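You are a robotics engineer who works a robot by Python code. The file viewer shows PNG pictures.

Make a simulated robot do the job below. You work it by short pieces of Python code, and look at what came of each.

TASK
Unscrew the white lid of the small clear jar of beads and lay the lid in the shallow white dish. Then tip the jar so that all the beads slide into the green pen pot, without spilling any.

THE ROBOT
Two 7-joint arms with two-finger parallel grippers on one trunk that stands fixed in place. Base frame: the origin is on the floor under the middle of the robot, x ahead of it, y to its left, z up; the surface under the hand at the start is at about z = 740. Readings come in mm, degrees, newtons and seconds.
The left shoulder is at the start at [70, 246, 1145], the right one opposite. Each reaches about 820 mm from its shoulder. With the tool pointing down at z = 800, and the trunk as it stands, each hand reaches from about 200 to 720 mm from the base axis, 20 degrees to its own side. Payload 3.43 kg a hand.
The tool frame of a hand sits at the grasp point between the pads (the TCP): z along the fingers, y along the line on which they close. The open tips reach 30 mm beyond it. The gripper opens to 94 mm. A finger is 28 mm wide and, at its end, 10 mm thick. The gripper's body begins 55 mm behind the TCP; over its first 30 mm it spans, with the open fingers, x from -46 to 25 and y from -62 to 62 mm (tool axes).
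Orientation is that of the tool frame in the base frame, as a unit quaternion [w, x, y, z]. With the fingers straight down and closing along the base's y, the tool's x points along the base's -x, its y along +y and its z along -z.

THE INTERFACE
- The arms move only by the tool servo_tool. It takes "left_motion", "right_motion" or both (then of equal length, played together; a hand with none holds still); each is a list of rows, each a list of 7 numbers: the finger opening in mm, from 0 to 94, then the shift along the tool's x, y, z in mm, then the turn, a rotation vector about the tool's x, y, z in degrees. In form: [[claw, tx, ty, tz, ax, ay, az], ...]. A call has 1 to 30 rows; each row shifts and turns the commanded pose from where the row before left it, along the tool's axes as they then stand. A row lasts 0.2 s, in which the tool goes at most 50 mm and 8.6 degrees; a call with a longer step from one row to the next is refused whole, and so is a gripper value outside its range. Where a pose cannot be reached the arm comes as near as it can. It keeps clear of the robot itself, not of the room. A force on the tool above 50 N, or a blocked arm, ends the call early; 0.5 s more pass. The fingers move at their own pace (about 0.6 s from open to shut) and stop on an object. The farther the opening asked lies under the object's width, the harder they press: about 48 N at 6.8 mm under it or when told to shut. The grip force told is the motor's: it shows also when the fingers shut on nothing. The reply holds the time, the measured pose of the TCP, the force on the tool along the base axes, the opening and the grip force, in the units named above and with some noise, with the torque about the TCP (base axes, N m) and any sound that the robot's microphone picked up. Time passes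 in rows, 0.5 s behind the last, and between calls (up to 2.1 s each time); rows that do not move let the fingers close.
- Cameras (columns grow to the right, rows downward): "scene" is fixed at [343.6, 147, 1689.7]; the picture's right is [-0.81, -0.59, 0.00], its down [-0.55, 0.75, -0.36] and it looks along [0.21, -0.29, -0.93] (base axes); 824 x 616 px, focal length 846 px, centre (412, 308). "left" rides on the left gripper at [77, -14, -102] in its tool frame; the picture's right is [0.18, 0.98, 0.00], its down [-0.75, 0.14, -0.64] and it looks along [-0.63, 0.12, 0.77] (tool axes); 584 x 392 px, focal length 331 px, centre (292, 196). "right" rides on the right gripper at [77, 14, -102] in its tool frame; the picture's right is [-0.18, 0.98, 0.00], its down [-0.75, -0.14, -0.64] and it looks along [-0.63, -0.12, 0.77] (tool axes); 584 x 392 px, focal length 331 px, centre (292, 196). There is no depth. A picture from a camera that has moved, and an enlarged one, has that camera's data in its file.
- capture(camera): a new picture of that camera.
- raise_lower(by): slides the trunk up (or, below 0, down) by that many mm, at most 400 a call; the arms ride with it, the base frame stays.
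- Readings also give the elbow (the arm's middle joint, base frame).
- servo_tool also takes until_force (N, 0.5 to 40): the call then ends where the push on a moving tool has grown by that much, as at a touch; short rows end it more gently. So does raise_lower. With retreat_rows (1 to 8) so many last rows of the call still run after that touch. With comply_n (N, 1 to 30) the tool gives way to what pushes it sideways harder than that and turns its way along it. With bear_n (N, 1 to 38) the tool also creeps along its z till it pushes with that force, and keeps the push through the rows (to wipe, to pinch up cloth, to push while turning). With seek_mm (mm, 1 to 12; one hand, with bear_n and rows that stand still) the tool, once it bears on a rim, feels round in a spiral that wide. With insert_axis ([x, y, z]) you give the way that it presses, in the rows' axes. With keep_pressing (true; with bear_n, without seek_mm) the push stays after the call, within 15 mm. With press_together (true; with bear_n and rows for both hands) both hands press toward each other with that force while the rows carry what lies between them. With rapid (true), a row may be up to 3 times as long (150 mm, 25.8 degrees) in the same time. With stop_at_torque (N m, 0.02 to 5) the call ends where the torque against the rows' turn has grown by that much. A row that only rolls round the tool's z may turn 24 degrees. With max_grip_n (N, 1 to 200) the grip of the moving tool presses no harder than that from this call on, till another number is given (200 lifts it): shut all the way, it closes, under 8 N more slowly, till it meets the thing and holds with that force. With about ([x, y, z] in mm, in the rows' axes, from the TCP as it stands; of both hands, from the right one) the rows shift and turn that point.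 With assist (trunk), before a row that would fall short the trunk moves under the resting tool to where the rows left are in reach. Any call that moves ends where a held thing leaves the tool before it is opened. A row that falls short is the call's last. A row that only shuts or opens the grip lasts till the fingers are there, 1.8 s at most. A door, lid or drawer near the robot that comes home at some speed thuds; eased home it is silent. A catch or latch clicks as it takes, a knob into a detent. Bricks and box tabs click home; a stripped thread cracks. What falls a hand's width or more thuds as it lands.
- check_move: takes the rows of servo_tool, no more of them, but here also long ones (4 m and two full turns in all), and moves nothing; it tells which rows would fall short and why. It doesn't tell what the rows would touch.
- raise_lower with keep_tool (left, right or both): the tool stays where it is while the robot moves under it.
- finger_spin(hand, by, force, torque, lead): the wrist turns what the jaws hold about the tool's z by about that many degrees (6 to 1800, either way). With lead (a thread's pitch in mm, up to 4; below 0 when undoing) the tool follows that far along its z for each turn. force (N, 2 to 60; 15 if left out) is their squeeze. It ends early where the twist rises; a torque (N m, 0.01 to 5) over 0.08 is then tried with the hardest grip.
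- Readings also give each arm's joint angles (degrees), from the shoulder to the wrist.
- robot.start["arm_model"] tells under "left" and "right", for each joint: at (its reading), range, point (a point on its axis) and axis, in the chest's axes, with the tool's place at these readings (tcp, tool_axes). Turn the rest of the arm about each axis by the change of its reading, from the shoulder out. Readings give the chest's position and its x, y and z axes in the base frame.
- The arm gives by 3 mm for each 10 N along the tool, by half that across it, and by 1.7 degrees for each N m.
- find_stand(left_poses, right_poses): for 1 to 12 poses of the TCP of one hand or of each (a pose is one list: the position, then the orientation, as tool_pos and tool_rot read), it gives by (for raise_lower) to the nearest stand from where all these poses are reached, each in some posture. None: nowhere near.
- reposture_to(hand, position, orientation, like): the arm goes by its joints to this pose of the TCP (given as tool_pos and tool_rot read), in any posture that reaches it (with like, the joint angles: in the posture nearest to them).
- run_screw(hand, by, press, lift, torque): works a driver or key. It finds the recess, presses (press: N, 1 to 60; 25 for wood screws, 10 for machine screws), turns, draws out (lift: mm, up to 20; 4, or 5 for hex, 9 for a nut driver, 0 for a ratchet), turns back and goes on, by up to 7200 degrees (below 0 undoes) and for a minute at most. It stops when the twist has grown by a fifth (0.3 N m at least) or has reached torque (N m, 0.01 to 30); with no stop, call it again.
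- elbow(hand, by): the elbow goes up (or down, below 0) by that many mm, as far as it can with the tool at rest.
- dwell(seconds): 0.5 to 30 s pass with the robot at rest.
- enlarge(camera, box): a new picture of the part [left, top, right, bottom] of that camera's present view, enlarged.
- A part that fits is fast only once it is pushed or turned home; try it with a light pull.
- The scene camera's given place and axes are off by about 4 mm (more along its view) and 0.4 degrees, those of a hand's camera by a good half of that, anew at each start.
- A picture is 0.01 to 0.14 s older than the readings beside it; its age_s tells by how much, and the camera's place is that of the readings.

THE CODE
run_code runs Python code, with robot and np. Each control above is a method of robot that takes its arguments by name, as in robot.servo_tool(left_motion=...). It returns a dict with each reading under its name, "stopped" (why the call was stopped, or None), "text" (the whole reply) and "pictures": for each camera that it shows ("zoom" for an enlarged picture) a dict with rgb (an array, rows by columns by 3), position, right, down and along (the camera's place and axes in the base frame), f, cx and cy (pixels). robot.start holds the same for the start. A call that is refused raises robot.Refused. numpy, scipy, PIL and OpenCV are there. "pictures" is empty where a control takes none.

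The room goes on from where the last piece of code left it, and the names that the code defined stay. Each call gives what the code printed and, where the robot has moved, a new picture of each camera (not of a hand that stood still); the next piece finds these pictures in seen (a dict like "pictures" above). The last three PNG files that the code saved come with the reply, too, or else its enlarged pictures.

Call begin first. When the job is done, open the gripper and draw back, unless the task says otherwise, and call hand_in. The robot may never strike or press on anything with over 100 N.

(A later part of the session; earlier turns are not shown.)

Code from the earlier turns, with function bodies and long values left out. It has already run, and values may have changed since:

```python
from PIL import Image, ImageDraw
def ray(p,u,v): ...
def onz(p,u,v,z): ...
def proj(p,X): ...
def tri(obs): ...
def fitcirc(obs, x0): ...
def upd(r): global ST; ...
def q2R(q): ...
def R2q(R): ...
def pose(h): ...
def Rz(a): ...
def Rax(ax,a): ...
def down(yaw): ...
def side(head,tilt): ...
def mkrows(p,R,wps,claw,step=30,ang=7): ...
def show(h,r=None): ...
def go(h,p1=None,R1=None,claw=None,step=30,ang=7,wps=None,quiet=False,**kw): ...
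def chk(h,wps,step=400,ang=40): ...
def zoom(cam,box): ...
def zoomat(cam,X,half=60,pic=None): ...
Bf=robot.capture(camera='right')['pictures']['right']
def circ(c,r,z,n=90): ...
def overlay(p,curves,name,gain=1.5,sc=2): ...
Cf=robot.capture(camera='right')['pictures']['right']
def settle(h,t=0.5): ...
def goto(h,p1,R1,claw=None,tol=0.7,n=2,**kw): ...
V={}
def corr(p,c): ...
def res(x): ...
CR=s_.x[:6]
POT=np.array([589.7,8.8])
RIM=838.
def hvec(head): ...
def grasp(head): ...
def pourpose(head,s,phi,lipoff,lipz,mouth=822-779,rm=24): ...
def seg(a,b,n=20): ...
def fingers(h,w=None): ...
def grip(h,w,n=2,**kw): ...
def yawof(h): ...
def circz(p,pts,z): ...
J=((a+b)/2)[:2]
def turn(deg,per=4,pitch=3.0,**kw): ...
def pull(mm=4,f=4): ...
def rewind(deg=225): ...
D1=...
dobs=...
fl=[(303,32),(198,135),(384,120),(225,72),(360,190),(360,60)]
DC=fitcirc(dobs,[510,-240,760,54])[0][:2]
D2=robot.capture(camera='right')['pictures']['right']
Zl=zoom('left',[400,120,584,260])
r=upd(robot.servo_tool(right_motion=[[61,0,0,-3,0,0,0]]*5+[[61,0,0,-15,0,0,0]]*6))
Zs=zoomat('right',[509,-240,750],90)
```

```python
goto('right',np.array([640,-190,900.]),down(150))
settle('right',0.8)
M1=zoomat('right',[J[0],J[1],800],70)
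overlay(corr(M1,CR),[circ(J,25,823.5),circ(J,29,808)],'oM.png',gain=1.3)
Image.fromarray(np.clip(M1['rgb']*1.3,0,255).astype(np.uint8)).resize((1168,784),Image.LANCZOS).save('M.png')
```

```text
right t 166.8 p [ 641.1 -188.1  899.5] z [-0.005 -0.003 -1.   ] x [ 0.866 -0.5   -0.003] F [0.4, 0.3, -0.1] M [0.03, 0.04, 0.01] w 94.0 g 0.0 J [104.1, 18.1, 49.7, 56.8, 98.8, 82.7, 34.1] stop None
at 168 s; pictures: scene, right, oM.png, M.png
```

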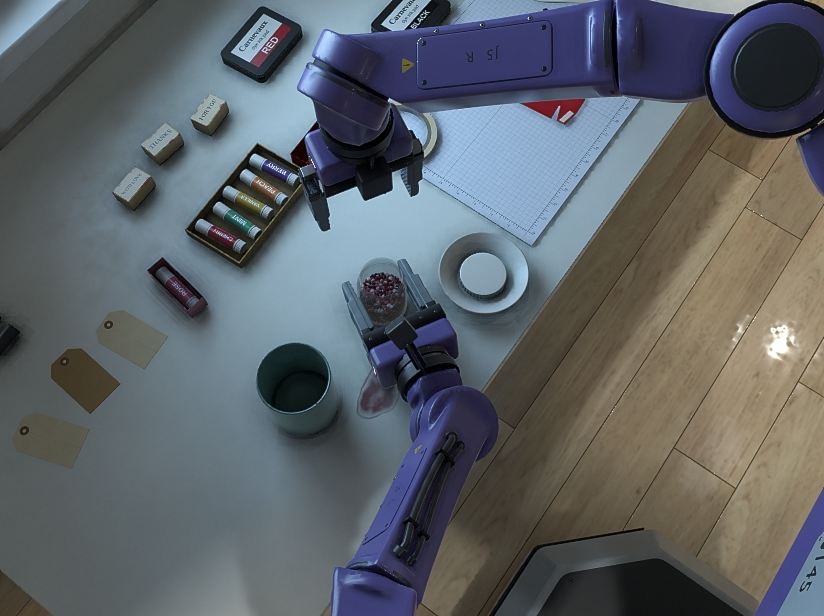

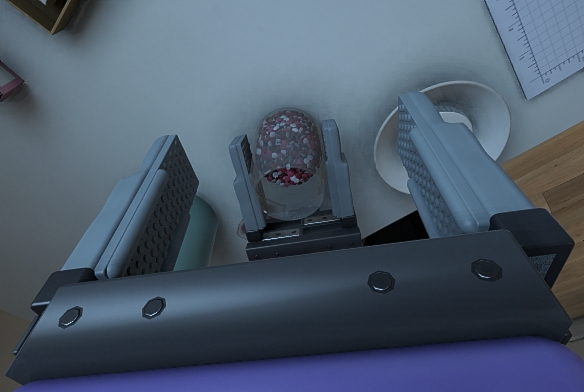

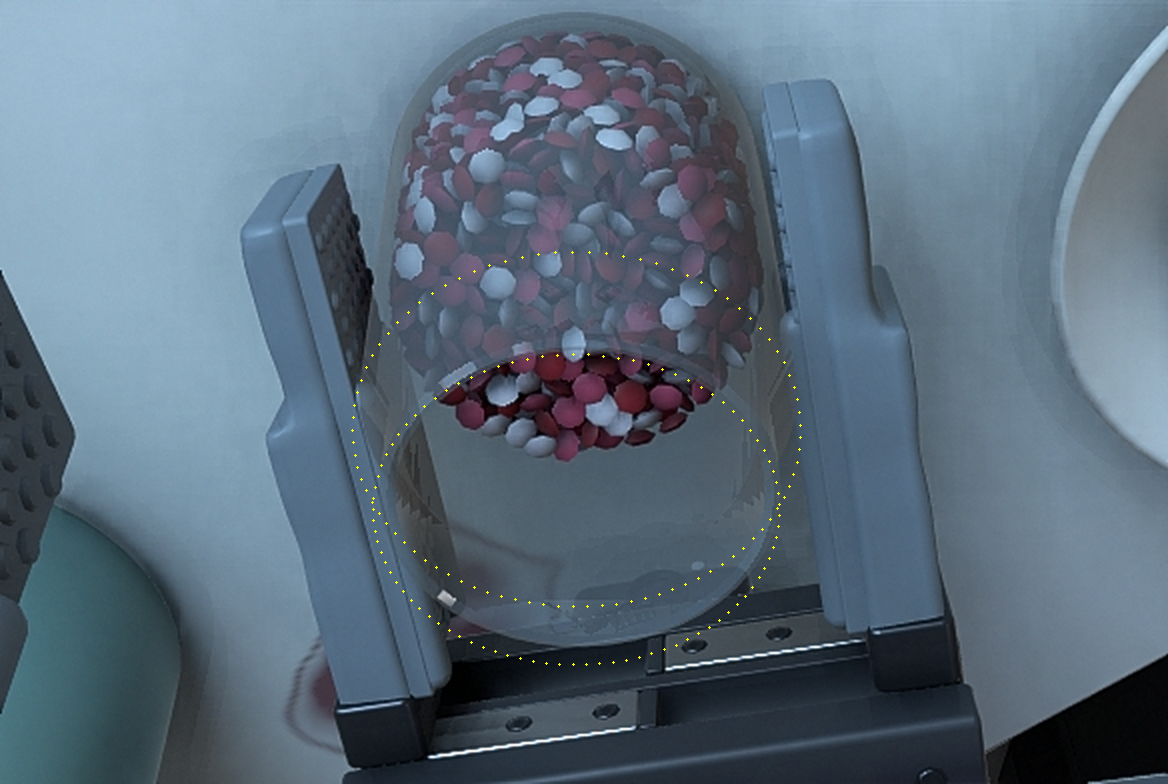

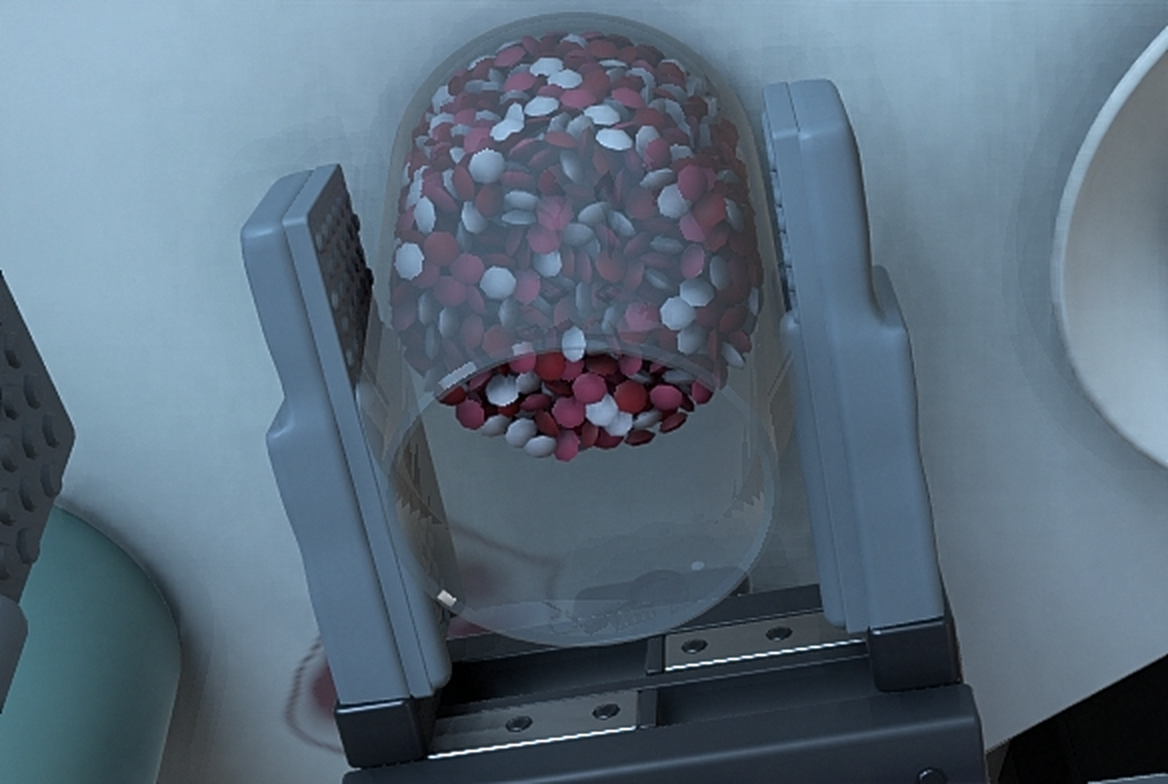

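```python
settle('left',1.0)
pL,RL=pose('left'); print(pL,RL)
PL0,RL0=pL.copy(),RL.copy()
def box(x0,x1,y0,y1,z0,z1,st=4):
    g=np.meshgrid(*[np.linspace(a,b,max(2,int(abs(b-a)/st)+1)) for a,b in((x0,x1),(y0,y1),(z0,z1))]); return np.stack([a.ravel() for a in g],1)
parts={}
parts['fing']=np.vstack([box(-14,14,s*30,s*41,8,30) for s in(-1,1)]+[box(-15,15,s*30,s*49,-55,10) for s in(-1,1)])
parts['body']=np.vstack([box(-26,26,-58,58,-115,-55,6),box(-48,-20,-22,22,-115,-70,6),box(-42,42,-42,42,-220,-110,8)])
parts['cam']=box(60,105,-36,8,-135,-85,6)
jw=np.vstack([circ(J,30,z,48) for z in np.arange(740,810,4)]+[circ(J,24.5,z,48) for z in np.arange(811,824,3)])
parts['jar']=(jw-PL0)@RL0
H0=np.degrees(np.arctan2(RL0[1,2],RL0[0,2])); print('head0',H0)
def ppose(head,phi,lipoff,lipz,s=1):
    h=hvec(head); d=np.cross(h,[0,0,1.])*s
    Y=Rz(head-H0); Q=Rax(h,s*phi)
    lip0=np.array([J[0],J[1],823.])+Y.T@d*23.5
    L=np.array([POT[0],POT[1],lipz])+d*lipoff
    return L+Q@Y@(PL0-lip0),Q@Y@RL0
def clear(p,R):
    o={}
    for k,X in parts.items():
        W=p+X@R.T; rr=np.hypot(W[:,0]-POT[0],W[:,1]-POT[1])
        dr=np.maximum(np.maximum(rr-39.5,35.5-rr),0); dz=np.maximum(W[:,2]-RIM,0)
        o[k]=round(float(np.hypot(dr,dz).min()),1)
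    return o
for phi in (0,20,40,50,60,70,80,90,100,110,120,130,140,150,160):
    for lz in np.arange(825,960,1.):
        c=clear(*ppose(-20,phi,-12,lz))
        if min(c.values())>=7: print(phi,lz,c); break
```

```text
[ 583.1 -139.3  782.2] [[ 0.21832091 -0.4952572   0.84086639]
 [-0.12889105 -0.8687373  -0.4782077 ]
 [ 0.9673278  -0.00397742 -0.25349774]]
head0 -29.627249452913013
0 928.0 {'fing': 32.0, 'body': 46.3, 'cam': 134.5, 'jar': 7.0}
20 926.0 {'fing': 25.7, 'body': 38.1, 'cam': 134.3, 'jar': 7.9}
40 903.0 {'fing': 7.1, 'body': 27.3, 'cam': 109.8, 'jar': 14.3}
50 902.0 {'fing': 7.2, 'body': 28.6, 'cam': 106.3, 'jar': 24.9}
60 892.0 {'fing': 7.6, 'body': 24.1, 'cam': 93.4, 'jar': 26.6}
70 883.0 {'fing': 7.4, 'body': 17.9, 'cam': 81.1, 'jar': 26.5}
80 876.0 {'fing': 7.2, 'body': 14.5, 'cam': 70.5, 'jar': 26.2}
90 871.0 {'fing': 7.4, 'body': 15.3, 'cam': 61.8, 'jar': 26.5}
100 866.0 {'fing': 7.3, 'body': 16.7, 'cam': 53.5, 'jar': 25.2}
110 859.0 {'fing': 7.5, 'body': 17.7, 'cam': 45.1, 'jar': 21.3}
120 849.0 {'fing': 7.2, 'body': 16.9, 'cam': 39.7, 'jar': 14.8}
130 843.0 {'fing': 7.4, 'body': 16.1, 'cam': 38.8, 'jar': 12.4}
140 838.0 {'fing': 7.4, 'body': 14.9, 'cam': 37.7, 'jar': 11.5}
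150 834.0 {'fing': 7.3, 'body': 13.9, 'cam': 35.0, 'jar': 11.8}
160 831.0 {'fing': 7.4, 'body': 13.4, 'cam': 29.4, 'jar': 7.4}
at 169 s; pictures: scene
```

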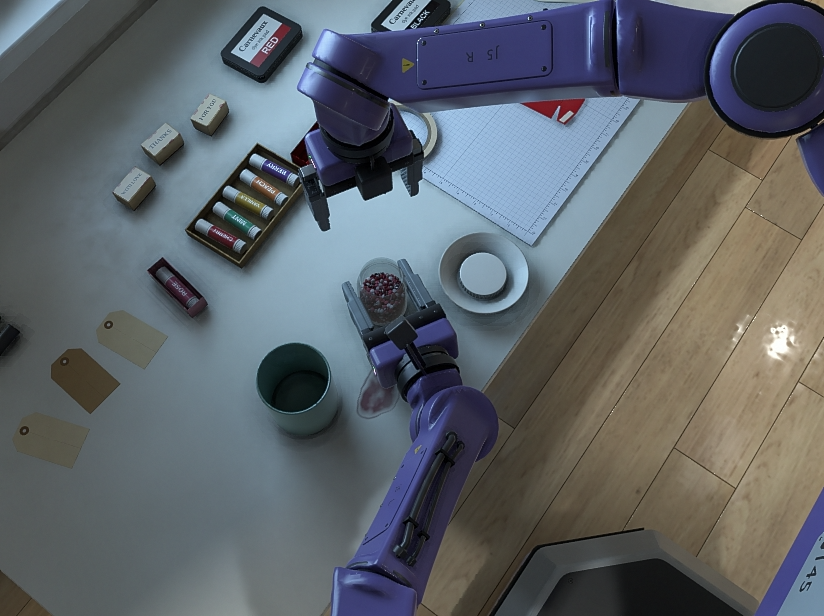

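```python
HEAD=-20
tab={}
for lo in (-15,-19):
  o=[]
  for phi in (0,20,40,50,60,70,80,90,100,110,120,130,140,150):
    for lz in np.arange(825,960,1.):
        c=clear(*ppose(HEAD,phi,lo,lz))
        if min(c.values())>=6.5: o.append((phi,int(lz))); break
  print(lo,o)
PH=[0,20,40,50,60,70,80,90,100,110,120,130,140,150]
LZ=[945,932,912,902,891,882,875,869,863,855,847,842,839,837]
def pp(phi,lo=None):
    lo=np.interp(phi,[0,120,150],[-15,-15,-17]) if lo is None else lo
    return ppose(HEAD,phi,lo,np.interp(phi,PH,LZ))
print([ (f,min(clear(*pp(f)).values())) for f in range(0,151,5)])
up=PL0+[0,0,125]
chk('left',[(up,RL0)]+[pp(f) for f in range(0,151,15)])
# right camera: watch from beyond the pot
for pos,yaw in (([650,-130,930],110),([660,-110,930],130)):
    chk('right',[(np.array(pos,float),down(yaw))])
```

```text
-15 [(0, 928), (20, 925), (40, 905), (50, 901), (60, 889), (70, 881), (80, 875), (90, 870), (100, 863), (110, 849), (120, 843), (130, 838), (140, 835), (150, 832)]
-19 [(0, 928), (20, 925), (40, 906), (50, 897), (60, 887), (70, 880), (80, 875), (90, 868), (100, 849), (110, 846), (120, 843), (130, 840), (140, 837), (150, 834)]
[(0, 24.0), (5, 21.4), (10, 18.7), (15, 16.0), (20, 13.8), (25, 12.0), (30, 14.5), (35, 18.2), (40, 13.4), (45, 10.0), (50, 8.0), (55, 8.4), (60, 8.2), (65, 8.2), (70, 7.5), (75, 7.3), (80, 6.6), (85, 6.2), (90, 5.6), (95, 5.7), (100, 6.6), (105, 7.3), (110, 8.4), (115, 8.7), (120, 8.7), (125, 9.3), (130, 9.4), (135, 9.6), (140, 9.5), (145, 9.9), (150, 10.3)]
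12 every row is in reach
1 every row is in reach
1 every row is in reach
at 169 s; pictures: scene
```

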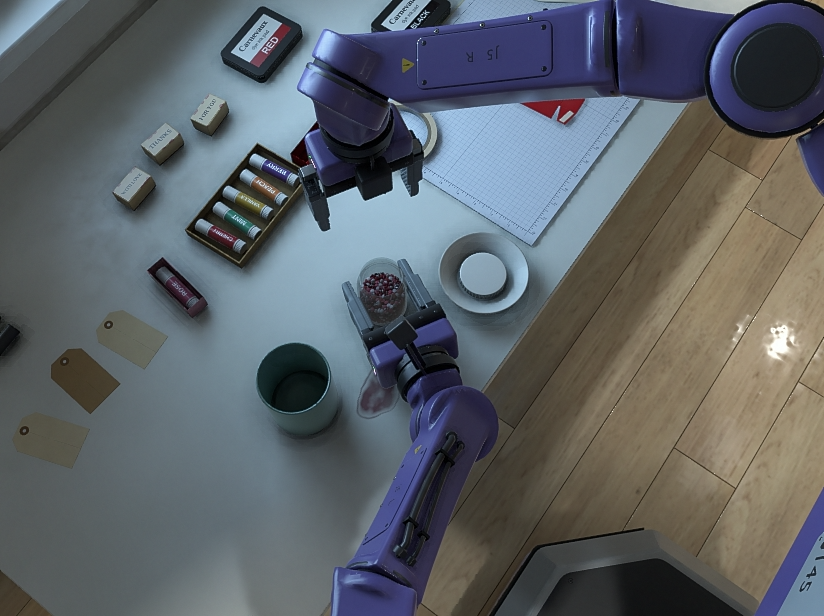

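```python
def viewpose(target,az,el,dist,off=22):
    v=-np.array([np.cos(np.radians(az))*np.cos(np.radians(el)),np.sin(np.radians(az))*np.cos(np.radians(el)),np.sin(np.radians(el))])
    cam=np.array(target)-v*dist
    tilt=(90-el)-off
    R=down(az+180); R=Rax(R[:,1],-tilt)@R
    return cam-R@np.array([77,14,-102]),R
pv,Rv=viewpose([POT[0],POT[1],860],-70,40,330); print(pv,Rv[:,2])
chk('right',[(pv,Rv)])
go('right',[650,-215,985],down(130))
go('right',pv,Rv)
go('left',PL0+[0,0,15],RL0,step=4)
go('left',PL0+[0,0,125],RL0,step=12)
```

```text
[ 649.68564269 -115.07593718 1018.20856706] [-0.16056873  0.44115896 -0.88294759]
2 every row is in reach
right t 170.0 p [ 648.7 -215.6  984.8] z [ 0.004  0.    -1.   ] x [ 0.639 -0.77   0.003] F [0.4, 0.4, 1.0] M [0.01, 0.02, -0.01] w 94.0 g 0.1 J [112.4, 20.1, 48.8, 55.5, 99.3, 92.1, 46.3] stop None
right t 171.7 p [ 650.5 -115.1 1018.5] z [-0.164  0.443 -0.881] x [ 0.305 -0.827 -0.472] F [0.4, 0.1, -0.3] M [-0.01, 0.03, 0.03] w 94.0 g 0.0 J [103.0, 11.0, 59.8, 33.1, 114.1, 106.8, 52.2] stop None
left t 172.8 p [ 582.  -139.3  796.9] z [ 0.84  -0.479 -0.255] x [ 0.219 -0.131  0.967] F [-0.2, 1.0, -1.3] M [-0.01, -0.01, 0.02] w 60.3 g 42.0 J [69.9, -0.2, 61.7, 69.4, -36.1, 55.0, 105.9] stop None
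left t 175.4 p [ 583.5 -139.8  907.7] z [ 0.841 -0.477 -0.257] x [ 0.221 -0.131  0.967] F [0.1, -0.3, -1.4] M [-0.01, 0.03, 0.02] w 60.3 g 42.4 J [84.0, 5.7, 65.8, 86.3, -21.7, 59.5, 94.2] stop None
at 175 s; pictures: scene, right, left
```

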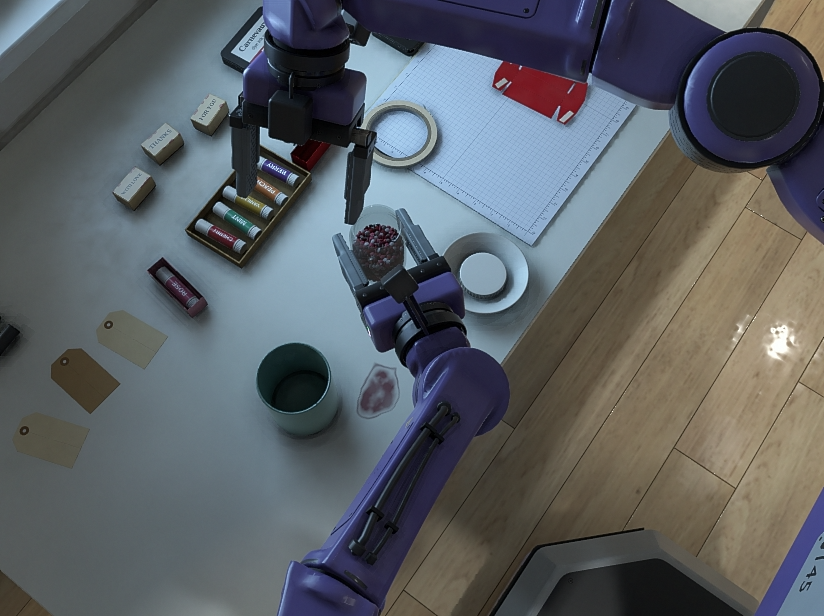

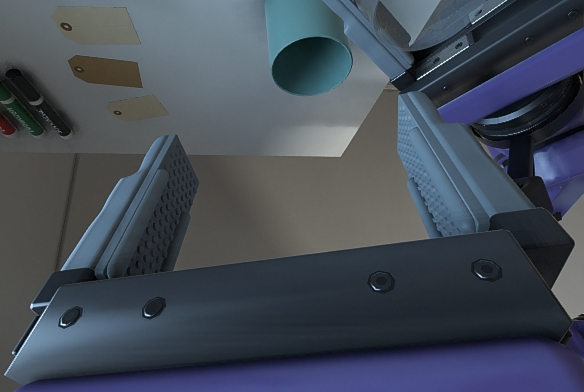

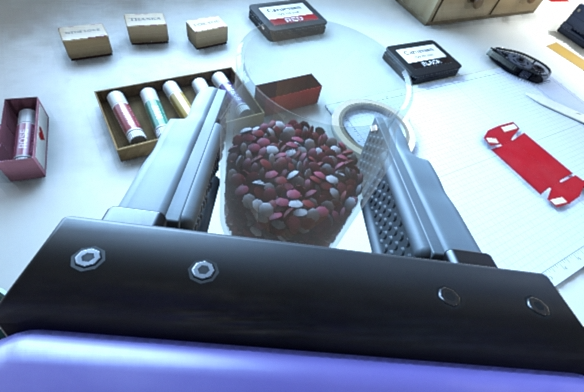

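```python
def lipnow():
    p,R=pose('left')
    a=R@RL0.T@np.array([0,0,1.]); m=p+R@RL0.T@(np.array([J[0],J[1],823.])-PL0)
    dn=np.array([0,0,-1.]);dn=dn-a*(a@dn);dn/=np.linalg.norm(dn)+1e-9
    L=m+23.5*dn; h=hvec(HEAD); d=np.cross(h,[0,0,1.])
    e=L-np.array([POT[0],POT[1],RIM])
    print('tilt %.1f lip d %.1f h %.1f above rim %.1f'%(np.degrees(np.arccos(a[2])),e@d,e@h,e[2]),clear(p,R))
def jarcurves():
    p,R=pose('left')
    return [p+(circ(J,24,823)-PL0)@RL0@R.T,circ(POT,39,RIM)]
def look():
    Z=zoomat('right',[POT[0],POT[1],860],75); overlay(corr(Z,CR),jarcurves(),'oR.png',gain=1.3)
    Zs=zoom('scene',[200,290,400,440]); Image.fromarray(np.clip(Zs['rgb']*1.5,0,255).astype(np.uint8)).save('S.png')
go('left',*pp(0),step=15)
r=go('left',wps=[pp(f) for f in range(3,52,3)],until_force=6)
goto('left',*pp(51))
lipnow(); look()
```

```text
left t 178.4 p [597.7  49.4 903.1] z [ 0.907 -0.334 -0.256] x [ 0.241 -0.089  0.967] F [-1.4, -0.7, -1.1] M [-0.02, 0.0, -0.01] w 60.3 g 42.4 J [88.0, 33.7, 60.3, 105.9, -30.7, 61.8, 98.6] stop None
left t 182.3 p [605.1  67.1 893. ] z [ 0.977 -0.145 -0.154] x [-0.023 -0.795  0.607] F [-0.4, -0.3, -1.1] M [0.03, 0.01, 0.0] w 60.3 g 44.5 J [97.1, 19.8, 43.9, 101.9, -32.9, 84.0, 57.4] stop None
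left t 185.7 p [604.4  67.4 894.3] z [ 0.976 -0.146 -0.161] x [-0.02 -0.8   0.6 ] F [-0.6, 0.0, -1.6] M [-0.01, 0.0, -0.03] w 60.1 g 42.0 J [97.6, 20.2, 43.8, 102.6, -32.3, 83.6, 57.0] stop None
tilt 51.4 lip d -13.6 h 0.1 above rim 63.4 {'fing': 8.1, 'body': 29.1, 'cam': 105.4, 'jar': 26.9}
at 186 s; pictures: scene, left, oR.png, S.png
```

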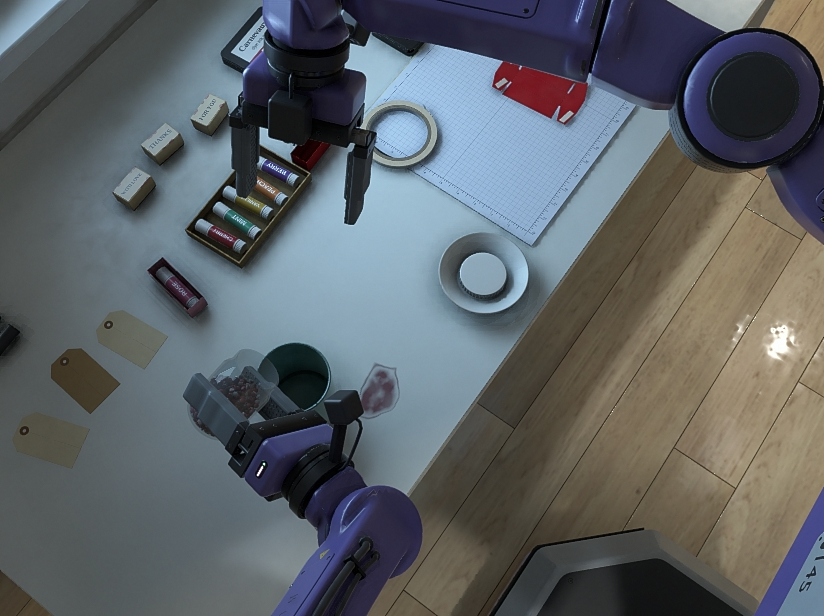

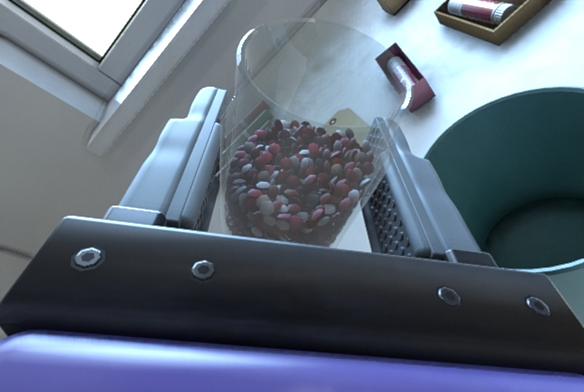

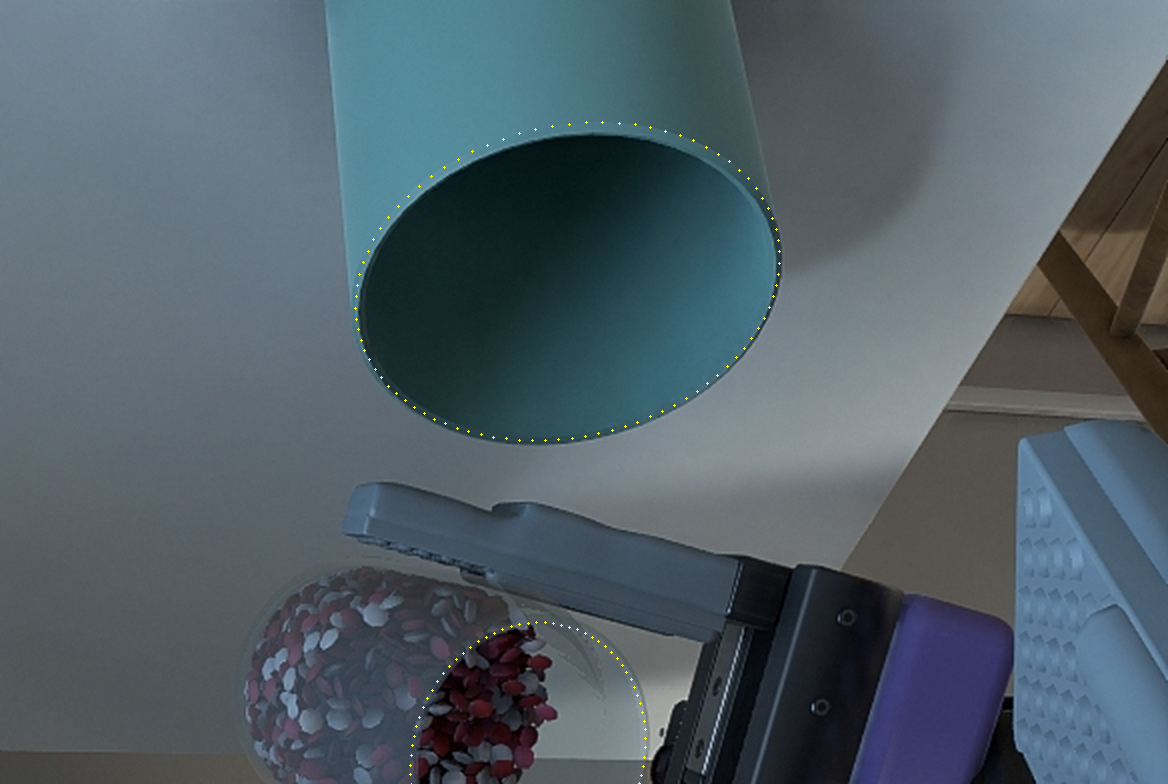

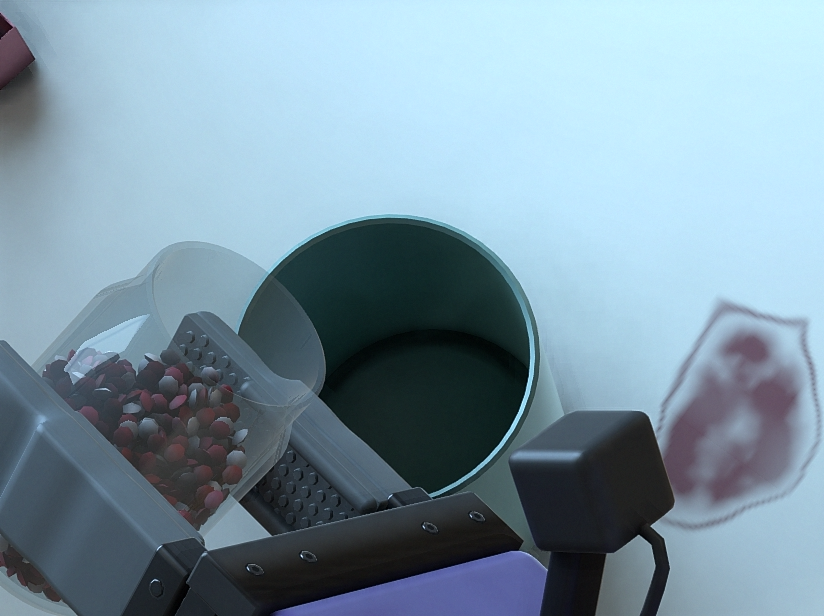

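```python
def tiltto(a,b,per=1.5,wait=1.0):
    fs=np.linspace(a,b,int(round(abs(b-a)/per))+1)[1:]
    r=go('left',wps=[pp(f) for f in fs],until_force=5,quiet=True)
    for l in r['text'].split('\n'):
        if 'sound' in l or 'hear' in l: print(l)
    r2=upd(robot.dwell(seconds=wait))
    print([l for l in r2['text'].split('\n') if 'left_mean' in l or 'sound' in l or 'hear' in l]); show('left'); lipnow()
    return r
r=tiltto(51,75); look()
```

```text
['left_mean force: [-0.06, -0.19, -1.09]']
left t 190.8 p [605.   70.1 889.2] z [ 0.993 -0.101 -0.061] x [-0.083 -0.964  0.252] F [-0.1, 0.6, -1.0] M [0.02, 0.01, 0.0] w 59.9 g 42.3 J [99.6, 11.4, 36.1, 99.4, -34.3, 94.2, 39.2] stop None
tilt 74.8 lip d -17.3 h -0.4 above rim 39.3 {'fing': 6.6, 'body': 15.3, 'cam': 73.2, 'jar': 25.6}
at 191 s; pictures: scene, left, oR.png, S.png
```

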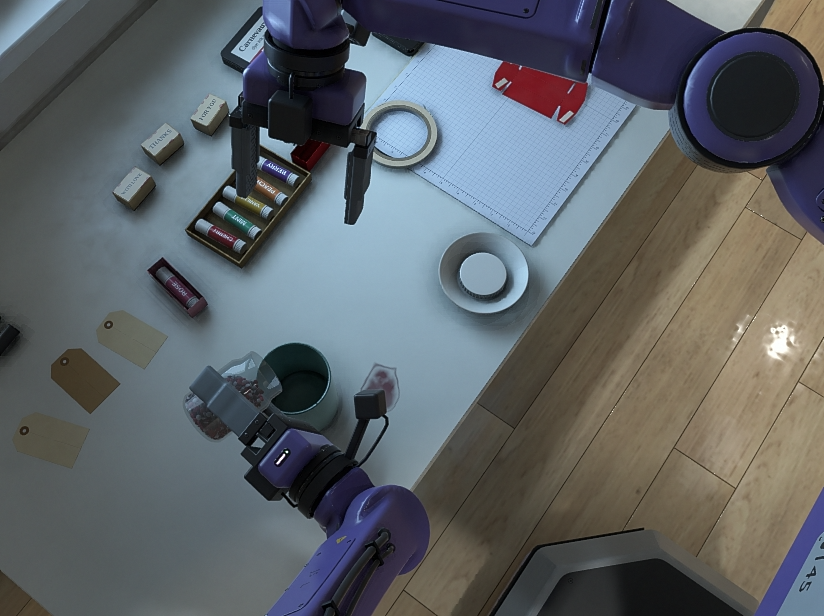

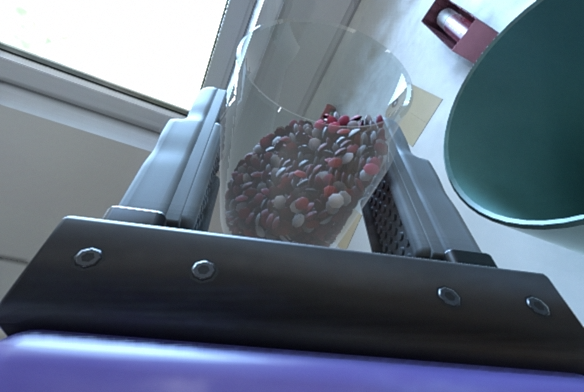

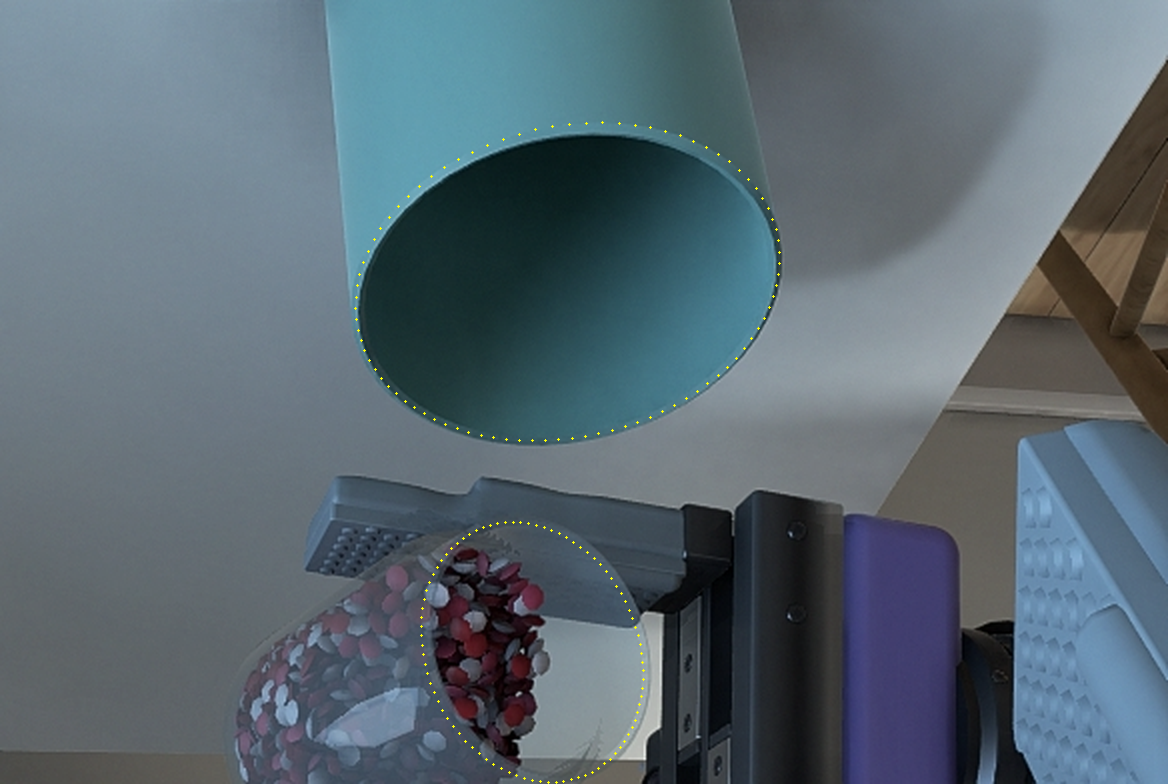

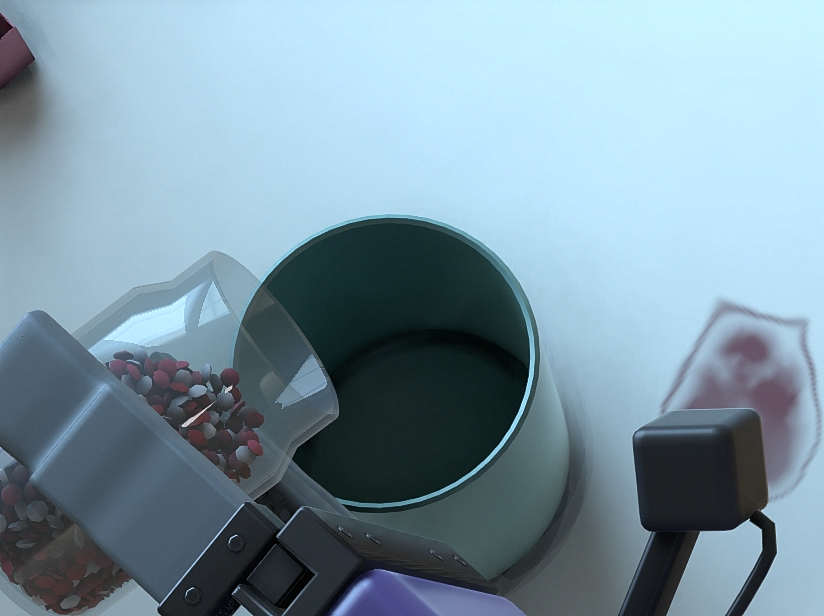

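```python
def pp(phi,lo=None):
    lo=np.interp(phi,[0,120,150],[-12.5,-12.5,-16]) if lo is None else lo
    return ppose(HEAD,phi,lo,np.interp(phi,PH,LZ)+1.5)
print([ (f,min(clear(*pp(f)).values())) for f in range(75,151,5)])
go('left',*pp(75),quiet=True)
r=tiltto(75,92,per=1.0,wait=1.5); look()
```

```text
[(75, 8.1), (80, 7.7), (85, 7.5), (90, 6.9), (95, 6.2), (100, 6.1), (105, 6.0), (110, 6.5), (115, 7.3), (120, 7.3), (125, 8.2), (130, 9.0), (135, 10.1), (140, 10.9), (145, 11.8), (150, 12.1)]
['left_mean force: [-0.24, -0.01, -0.99]']
left t 197.1 p [601.7  61.9 895. ] z [ 0.996 -0.091  0.007] x [-0.091 -0.995 -0.037] F [-0.7, 0.9, -1.6] M [-0.02, 0.0, 0.02] w 60.4 g 42.7 J [101.7, 4.5, 31.2, 98.3, -33.5, 100.7, 25.6] stop None
tilt 92.0 lip d -14.0 h -0.5 above rim 32.1 {'fing': 7.5, 'body': 16.7, 'cam': 60.1, 'jar': 26.4}
at 197 s; pictures: scene, left, oR.png, S.png
```

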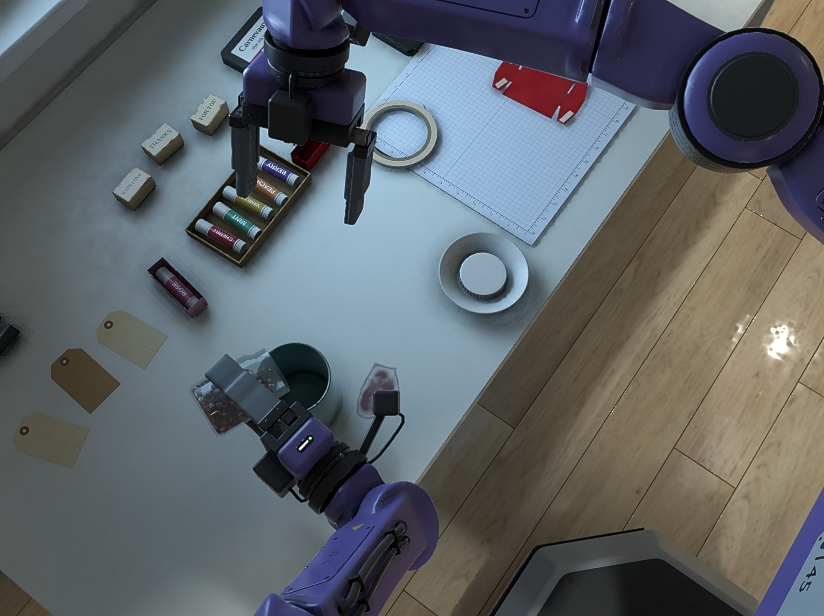

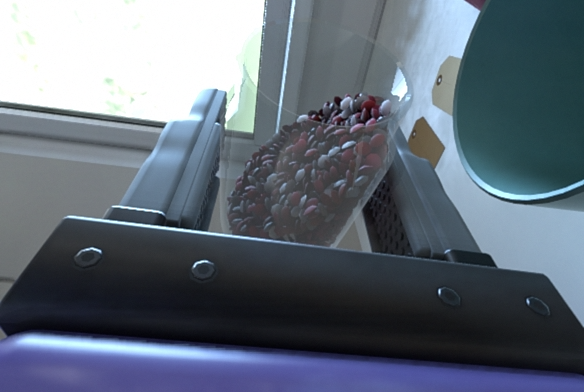

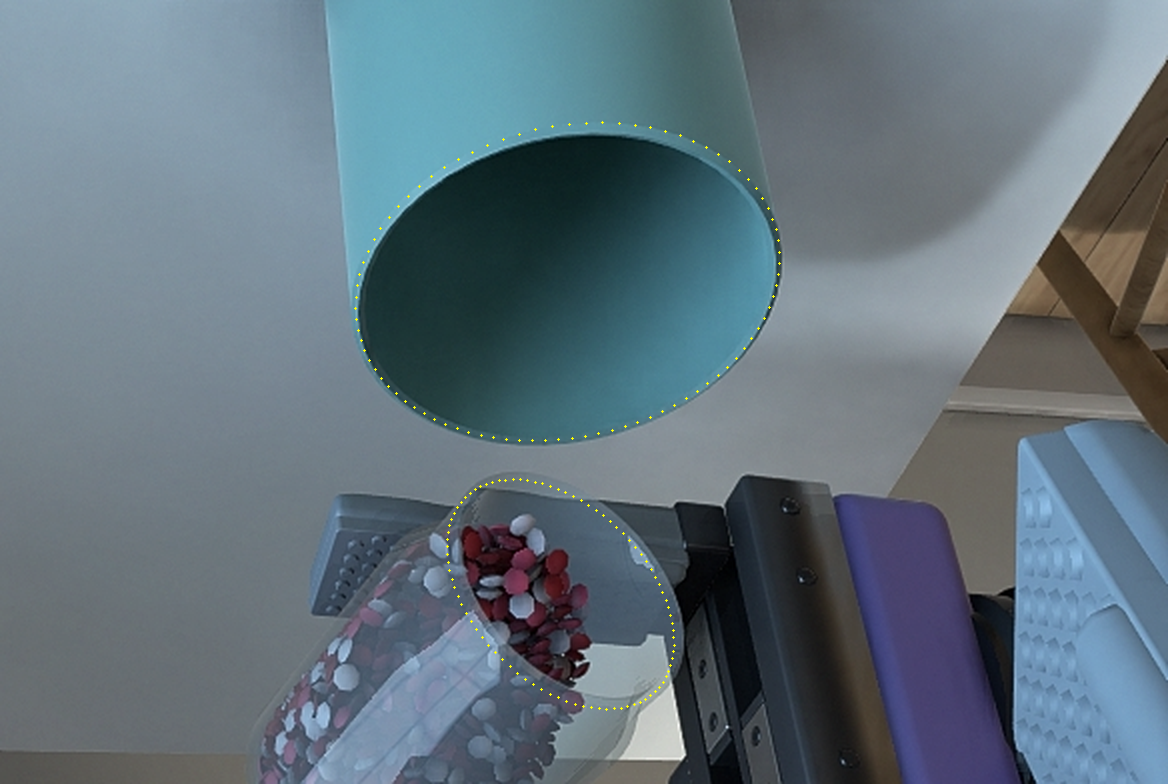

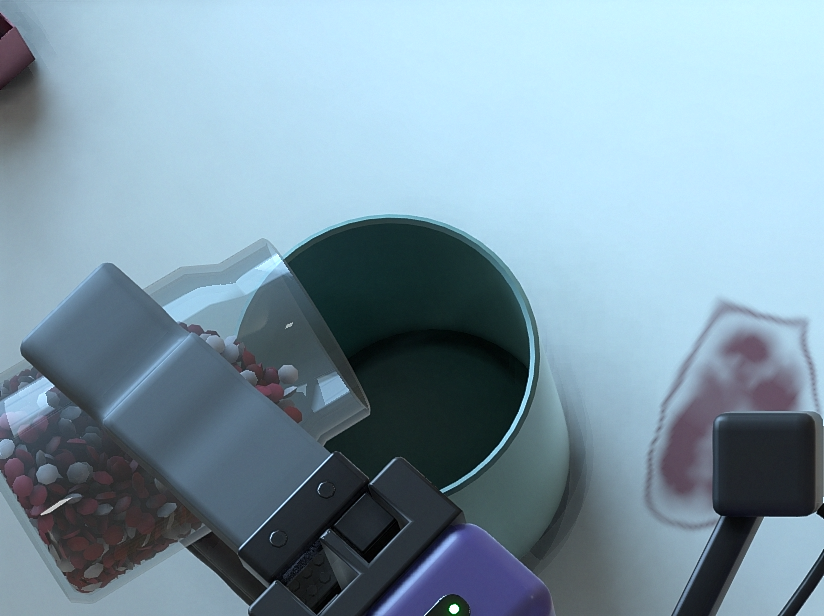

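```python
r=tiltto(92,104,per=0.6,wait=1.0); look()
```

```text
['left_mean force: [-0.05, 0.07, -0.84]']
left t 202.8 p [598.3  54.8 894.8] z [ 0.993 -0.101  0.059] x [-0.084 -0.967 -0.24 ] F [0.4, -1.1, -1.5] M [0.02, -0.02, -0.02] w 60.3 g 43.1 J [101.8, -0.1, 28.2, 96.8, -34.2, 105.1, 15.6] stop None
tilt 104.1 lip d -12.3 h -1.4 above rim 24.1 {'fing': 6.8, 'body': 18.6, 'cam': 50.2, 'jar': 22.6}
at 204 s; pictures: scene, left, oR.png, S.png
```

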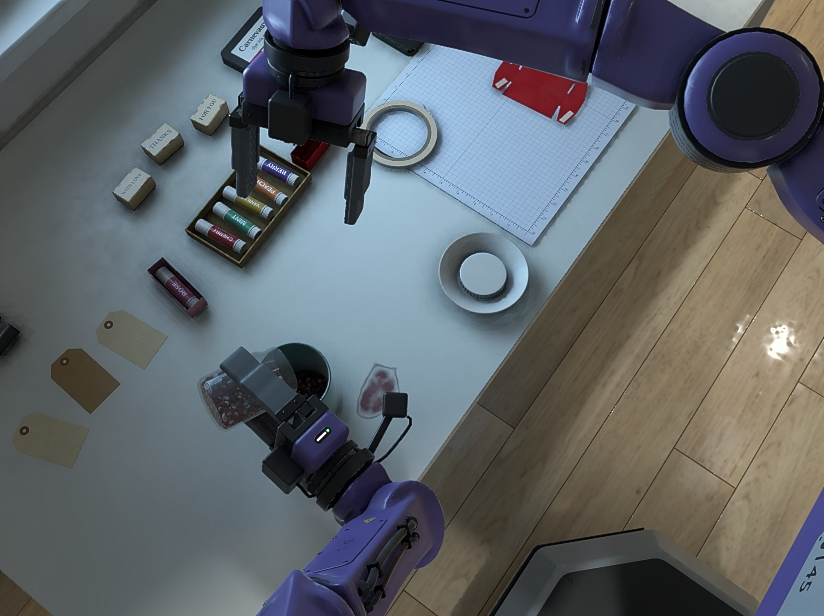

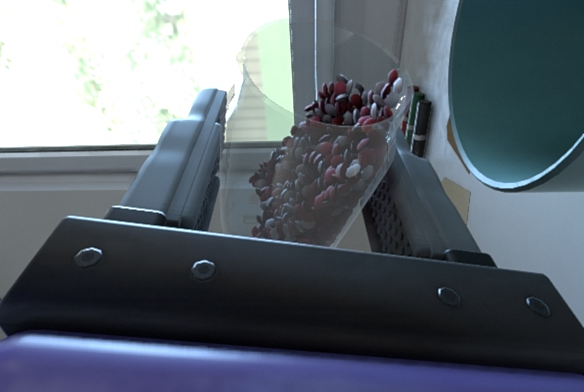

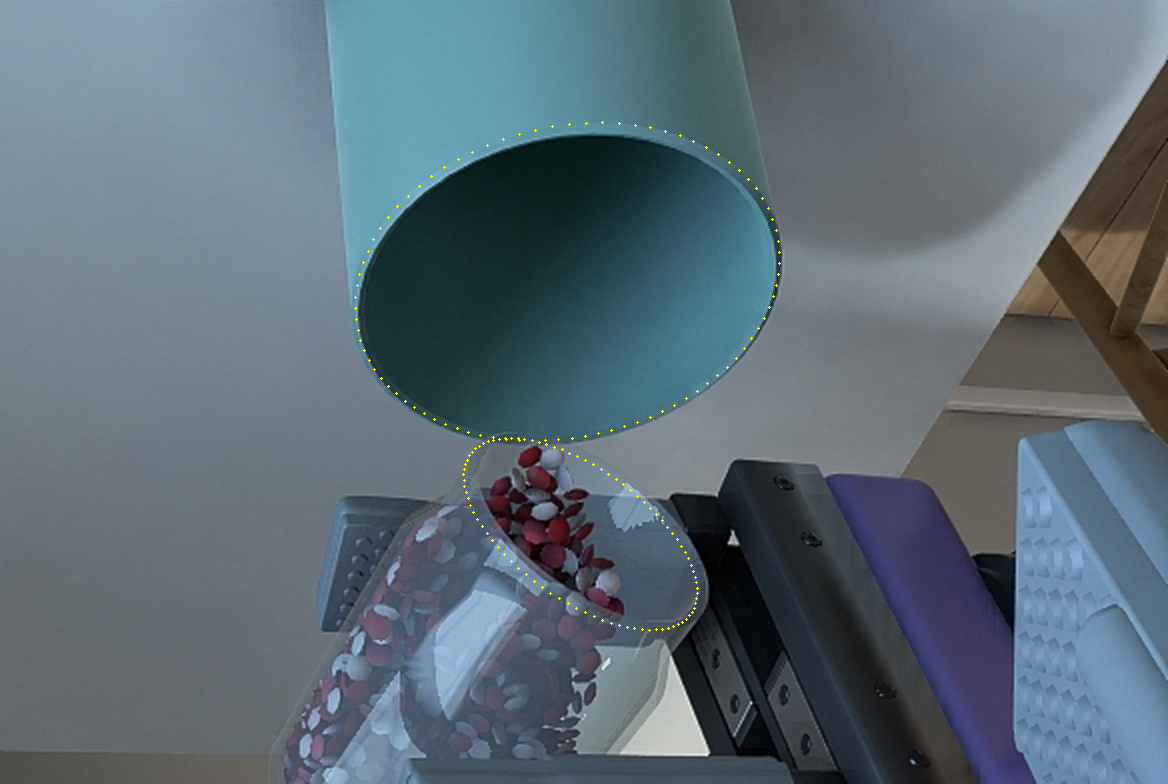

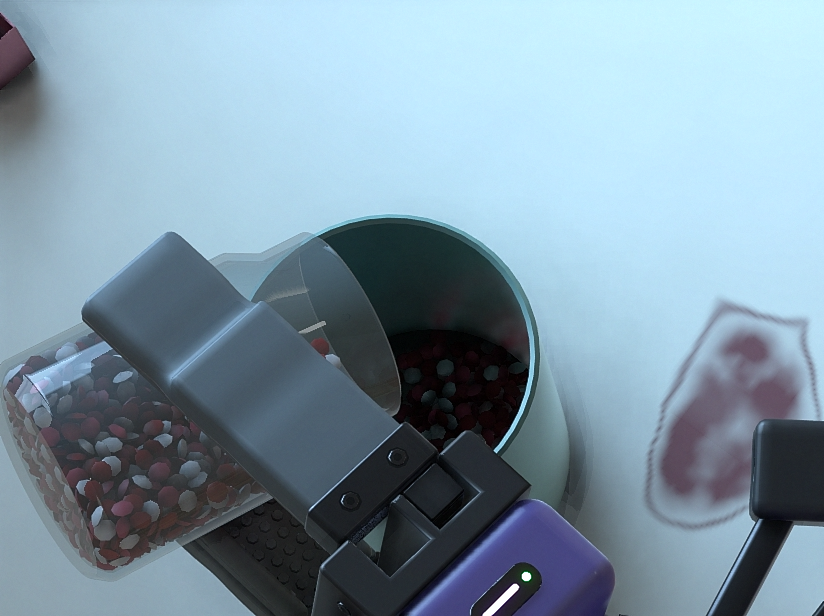

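```python
r=tiltto(104,116,per=0.6,wait=0.6)
if not r['stopped']: r=tiltto(116,128,per=0.6,wait=1.0)
look()
```

```text
['left_mean force: [-0.27, 0.46, -0.85]']
left t 209.2 p [597.   46.2 890.3] z [ 0.987 -0.119  0.112] x [-0.06  -0.902 -0.428] F [0.6, -0.7, -0.9] M [0.0, 0.0, 0.02] w 60.4 g 42.7 J [101.2, -5.6, 24.1, 94.0, -34.1, 108.6, 6.9] stop None
tilt 116.1 lip d -11.3 h 0.3 above rim 13.3 {'fing': 6.2, 'body': 16.7, 'cam': 40.7, 'jar': 16.1}
['left_mean force: [0.19, 0.15, -0.4]']
left t 215.2 p [593.5  40.5 888.7] z [ 0.979 -0.137  0.153] x [-0.02  -0.804 -0.595] F [0.2, -0.7, -1.4] M [-0.02, 0.02, 0.0] w 59.9 g 41.2 J [101.1, -10.3, 20.2, 92.5, -33.3, 111.2, -1.7] stop None
tilt 127.7 lip d -13.2 h -0.9 above rim 7.2 {'fing': 9.0, 'body': 17.8, 'cam': 39.4, 'jar': 12.9}
at 215 s; pictures: scene, left, oR.png, S.png
```

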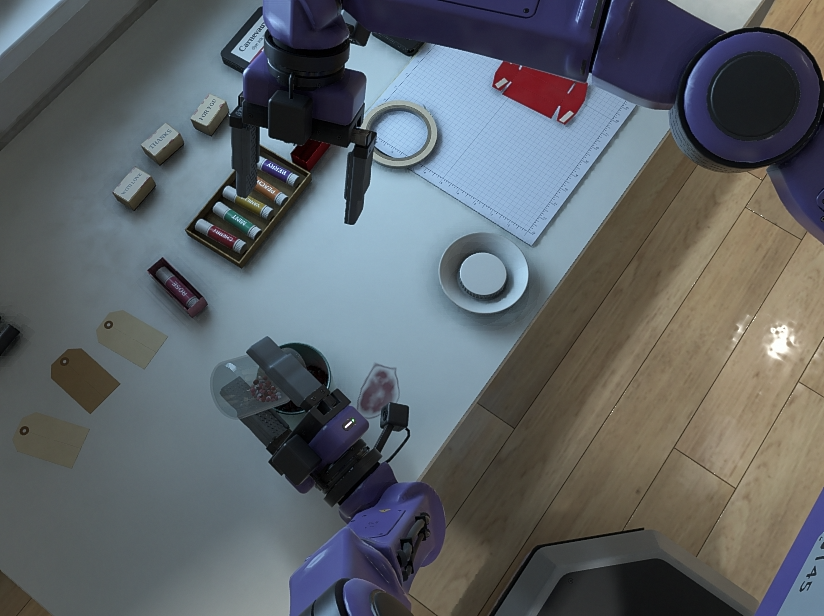

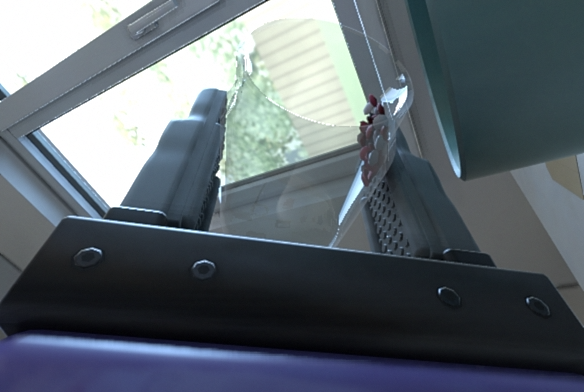

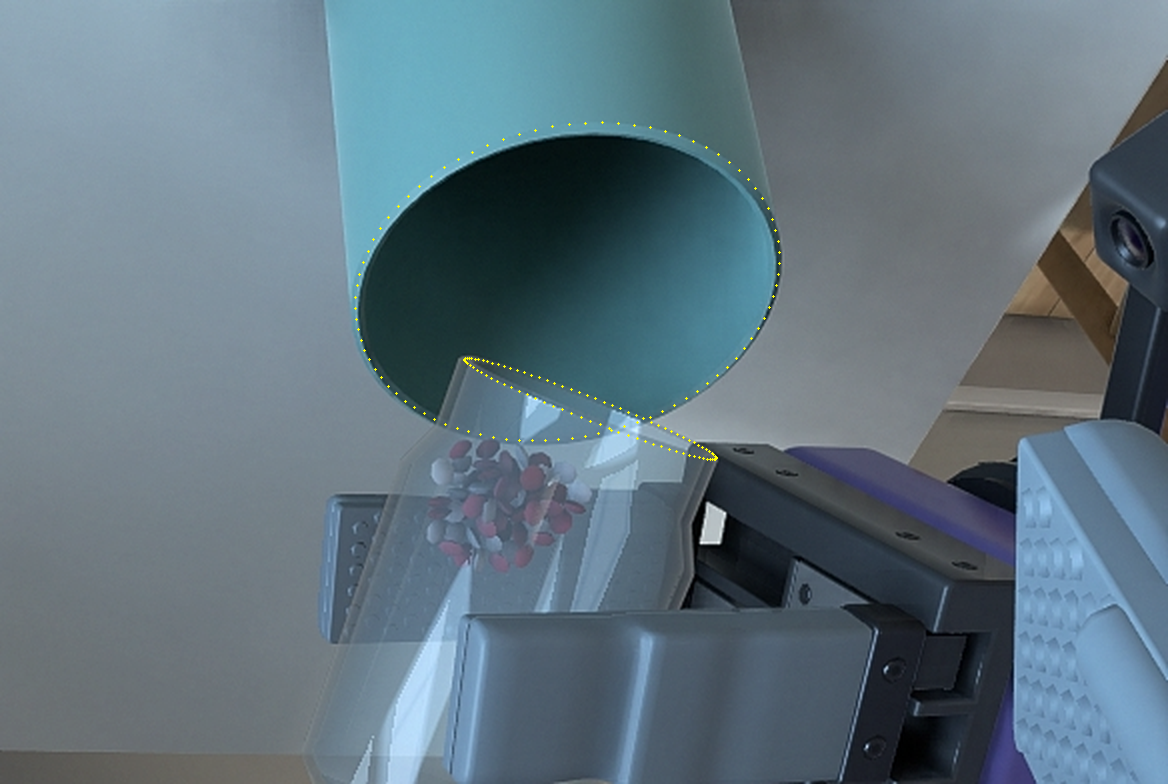

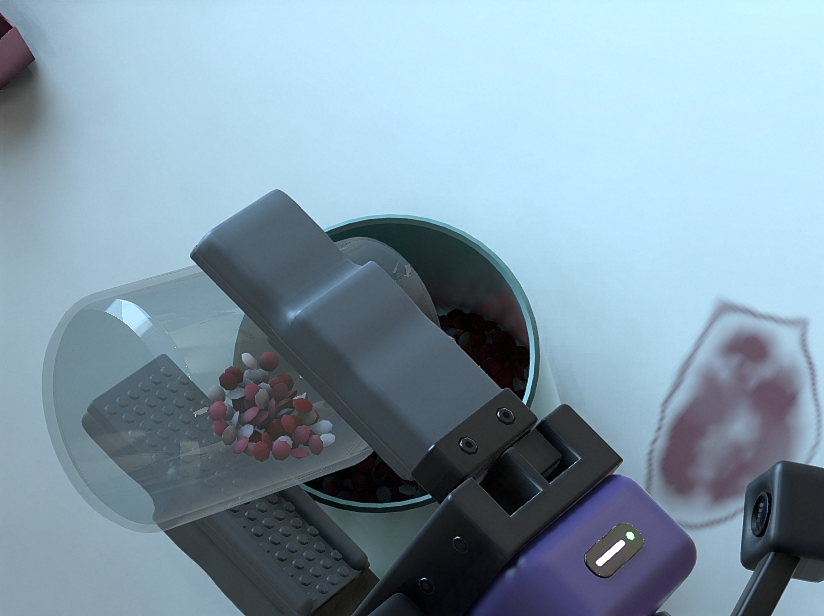

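```python
PH=[0,20,40,50,60,70,80,90,100,110,120,130,140,150,160,175]
LZ=[945,932,912,902,891,882,875,869,863,855,847,842,839,837,836,838]
def pp(phi,lo=None):
    lo=np.interp(phi,[0,120,150,175],[-12.5,-12.5,-16,-21]) if lo is None else lo
    return ppose(HEAD,phi,lo,np.interp(phi,PH,LZ)+1.5)
print([ (f,min(clear(*pp(f)).values())) for f in range(130,176,5)])
chk('left',[pp(f) for f in range(130,176,5)])
r=tiltto(128,150,per=0.8,wait=1.5); look()
```

```text
[(130, 9.0), (135, 10.1), (140, 10.9), (145, 11.8), (150, 12.1), (155, 12.5), (160, 12.9), (165, 12.4), (170, 11.7), (175, 10.4)]
10 every row is in reach
['left_mean force: [0.1, 0.16, -0.41]']
left t 222.9 p [588.7  26.7 883.9] z [ 0.952 -0.216  0.218] x [ 0.072 -0.533 -0.843] F [-0.1, -0.8, -1.4] M [-0.02, -0.01, 0.0] w 59.9 g 40.9 J [97.7, -9.8, 20.3, 89.5, -42.1, 114.4, -26.2] stop None
tilt 150.3 lip d -16.7 h -0.7 above rim -1.2 {'fing': 12.1, 'body': 16.0, 'cam': 33.5, 'jar': 10.4}
at 223 s; pictures: scene, left, oR.png, S.png
```

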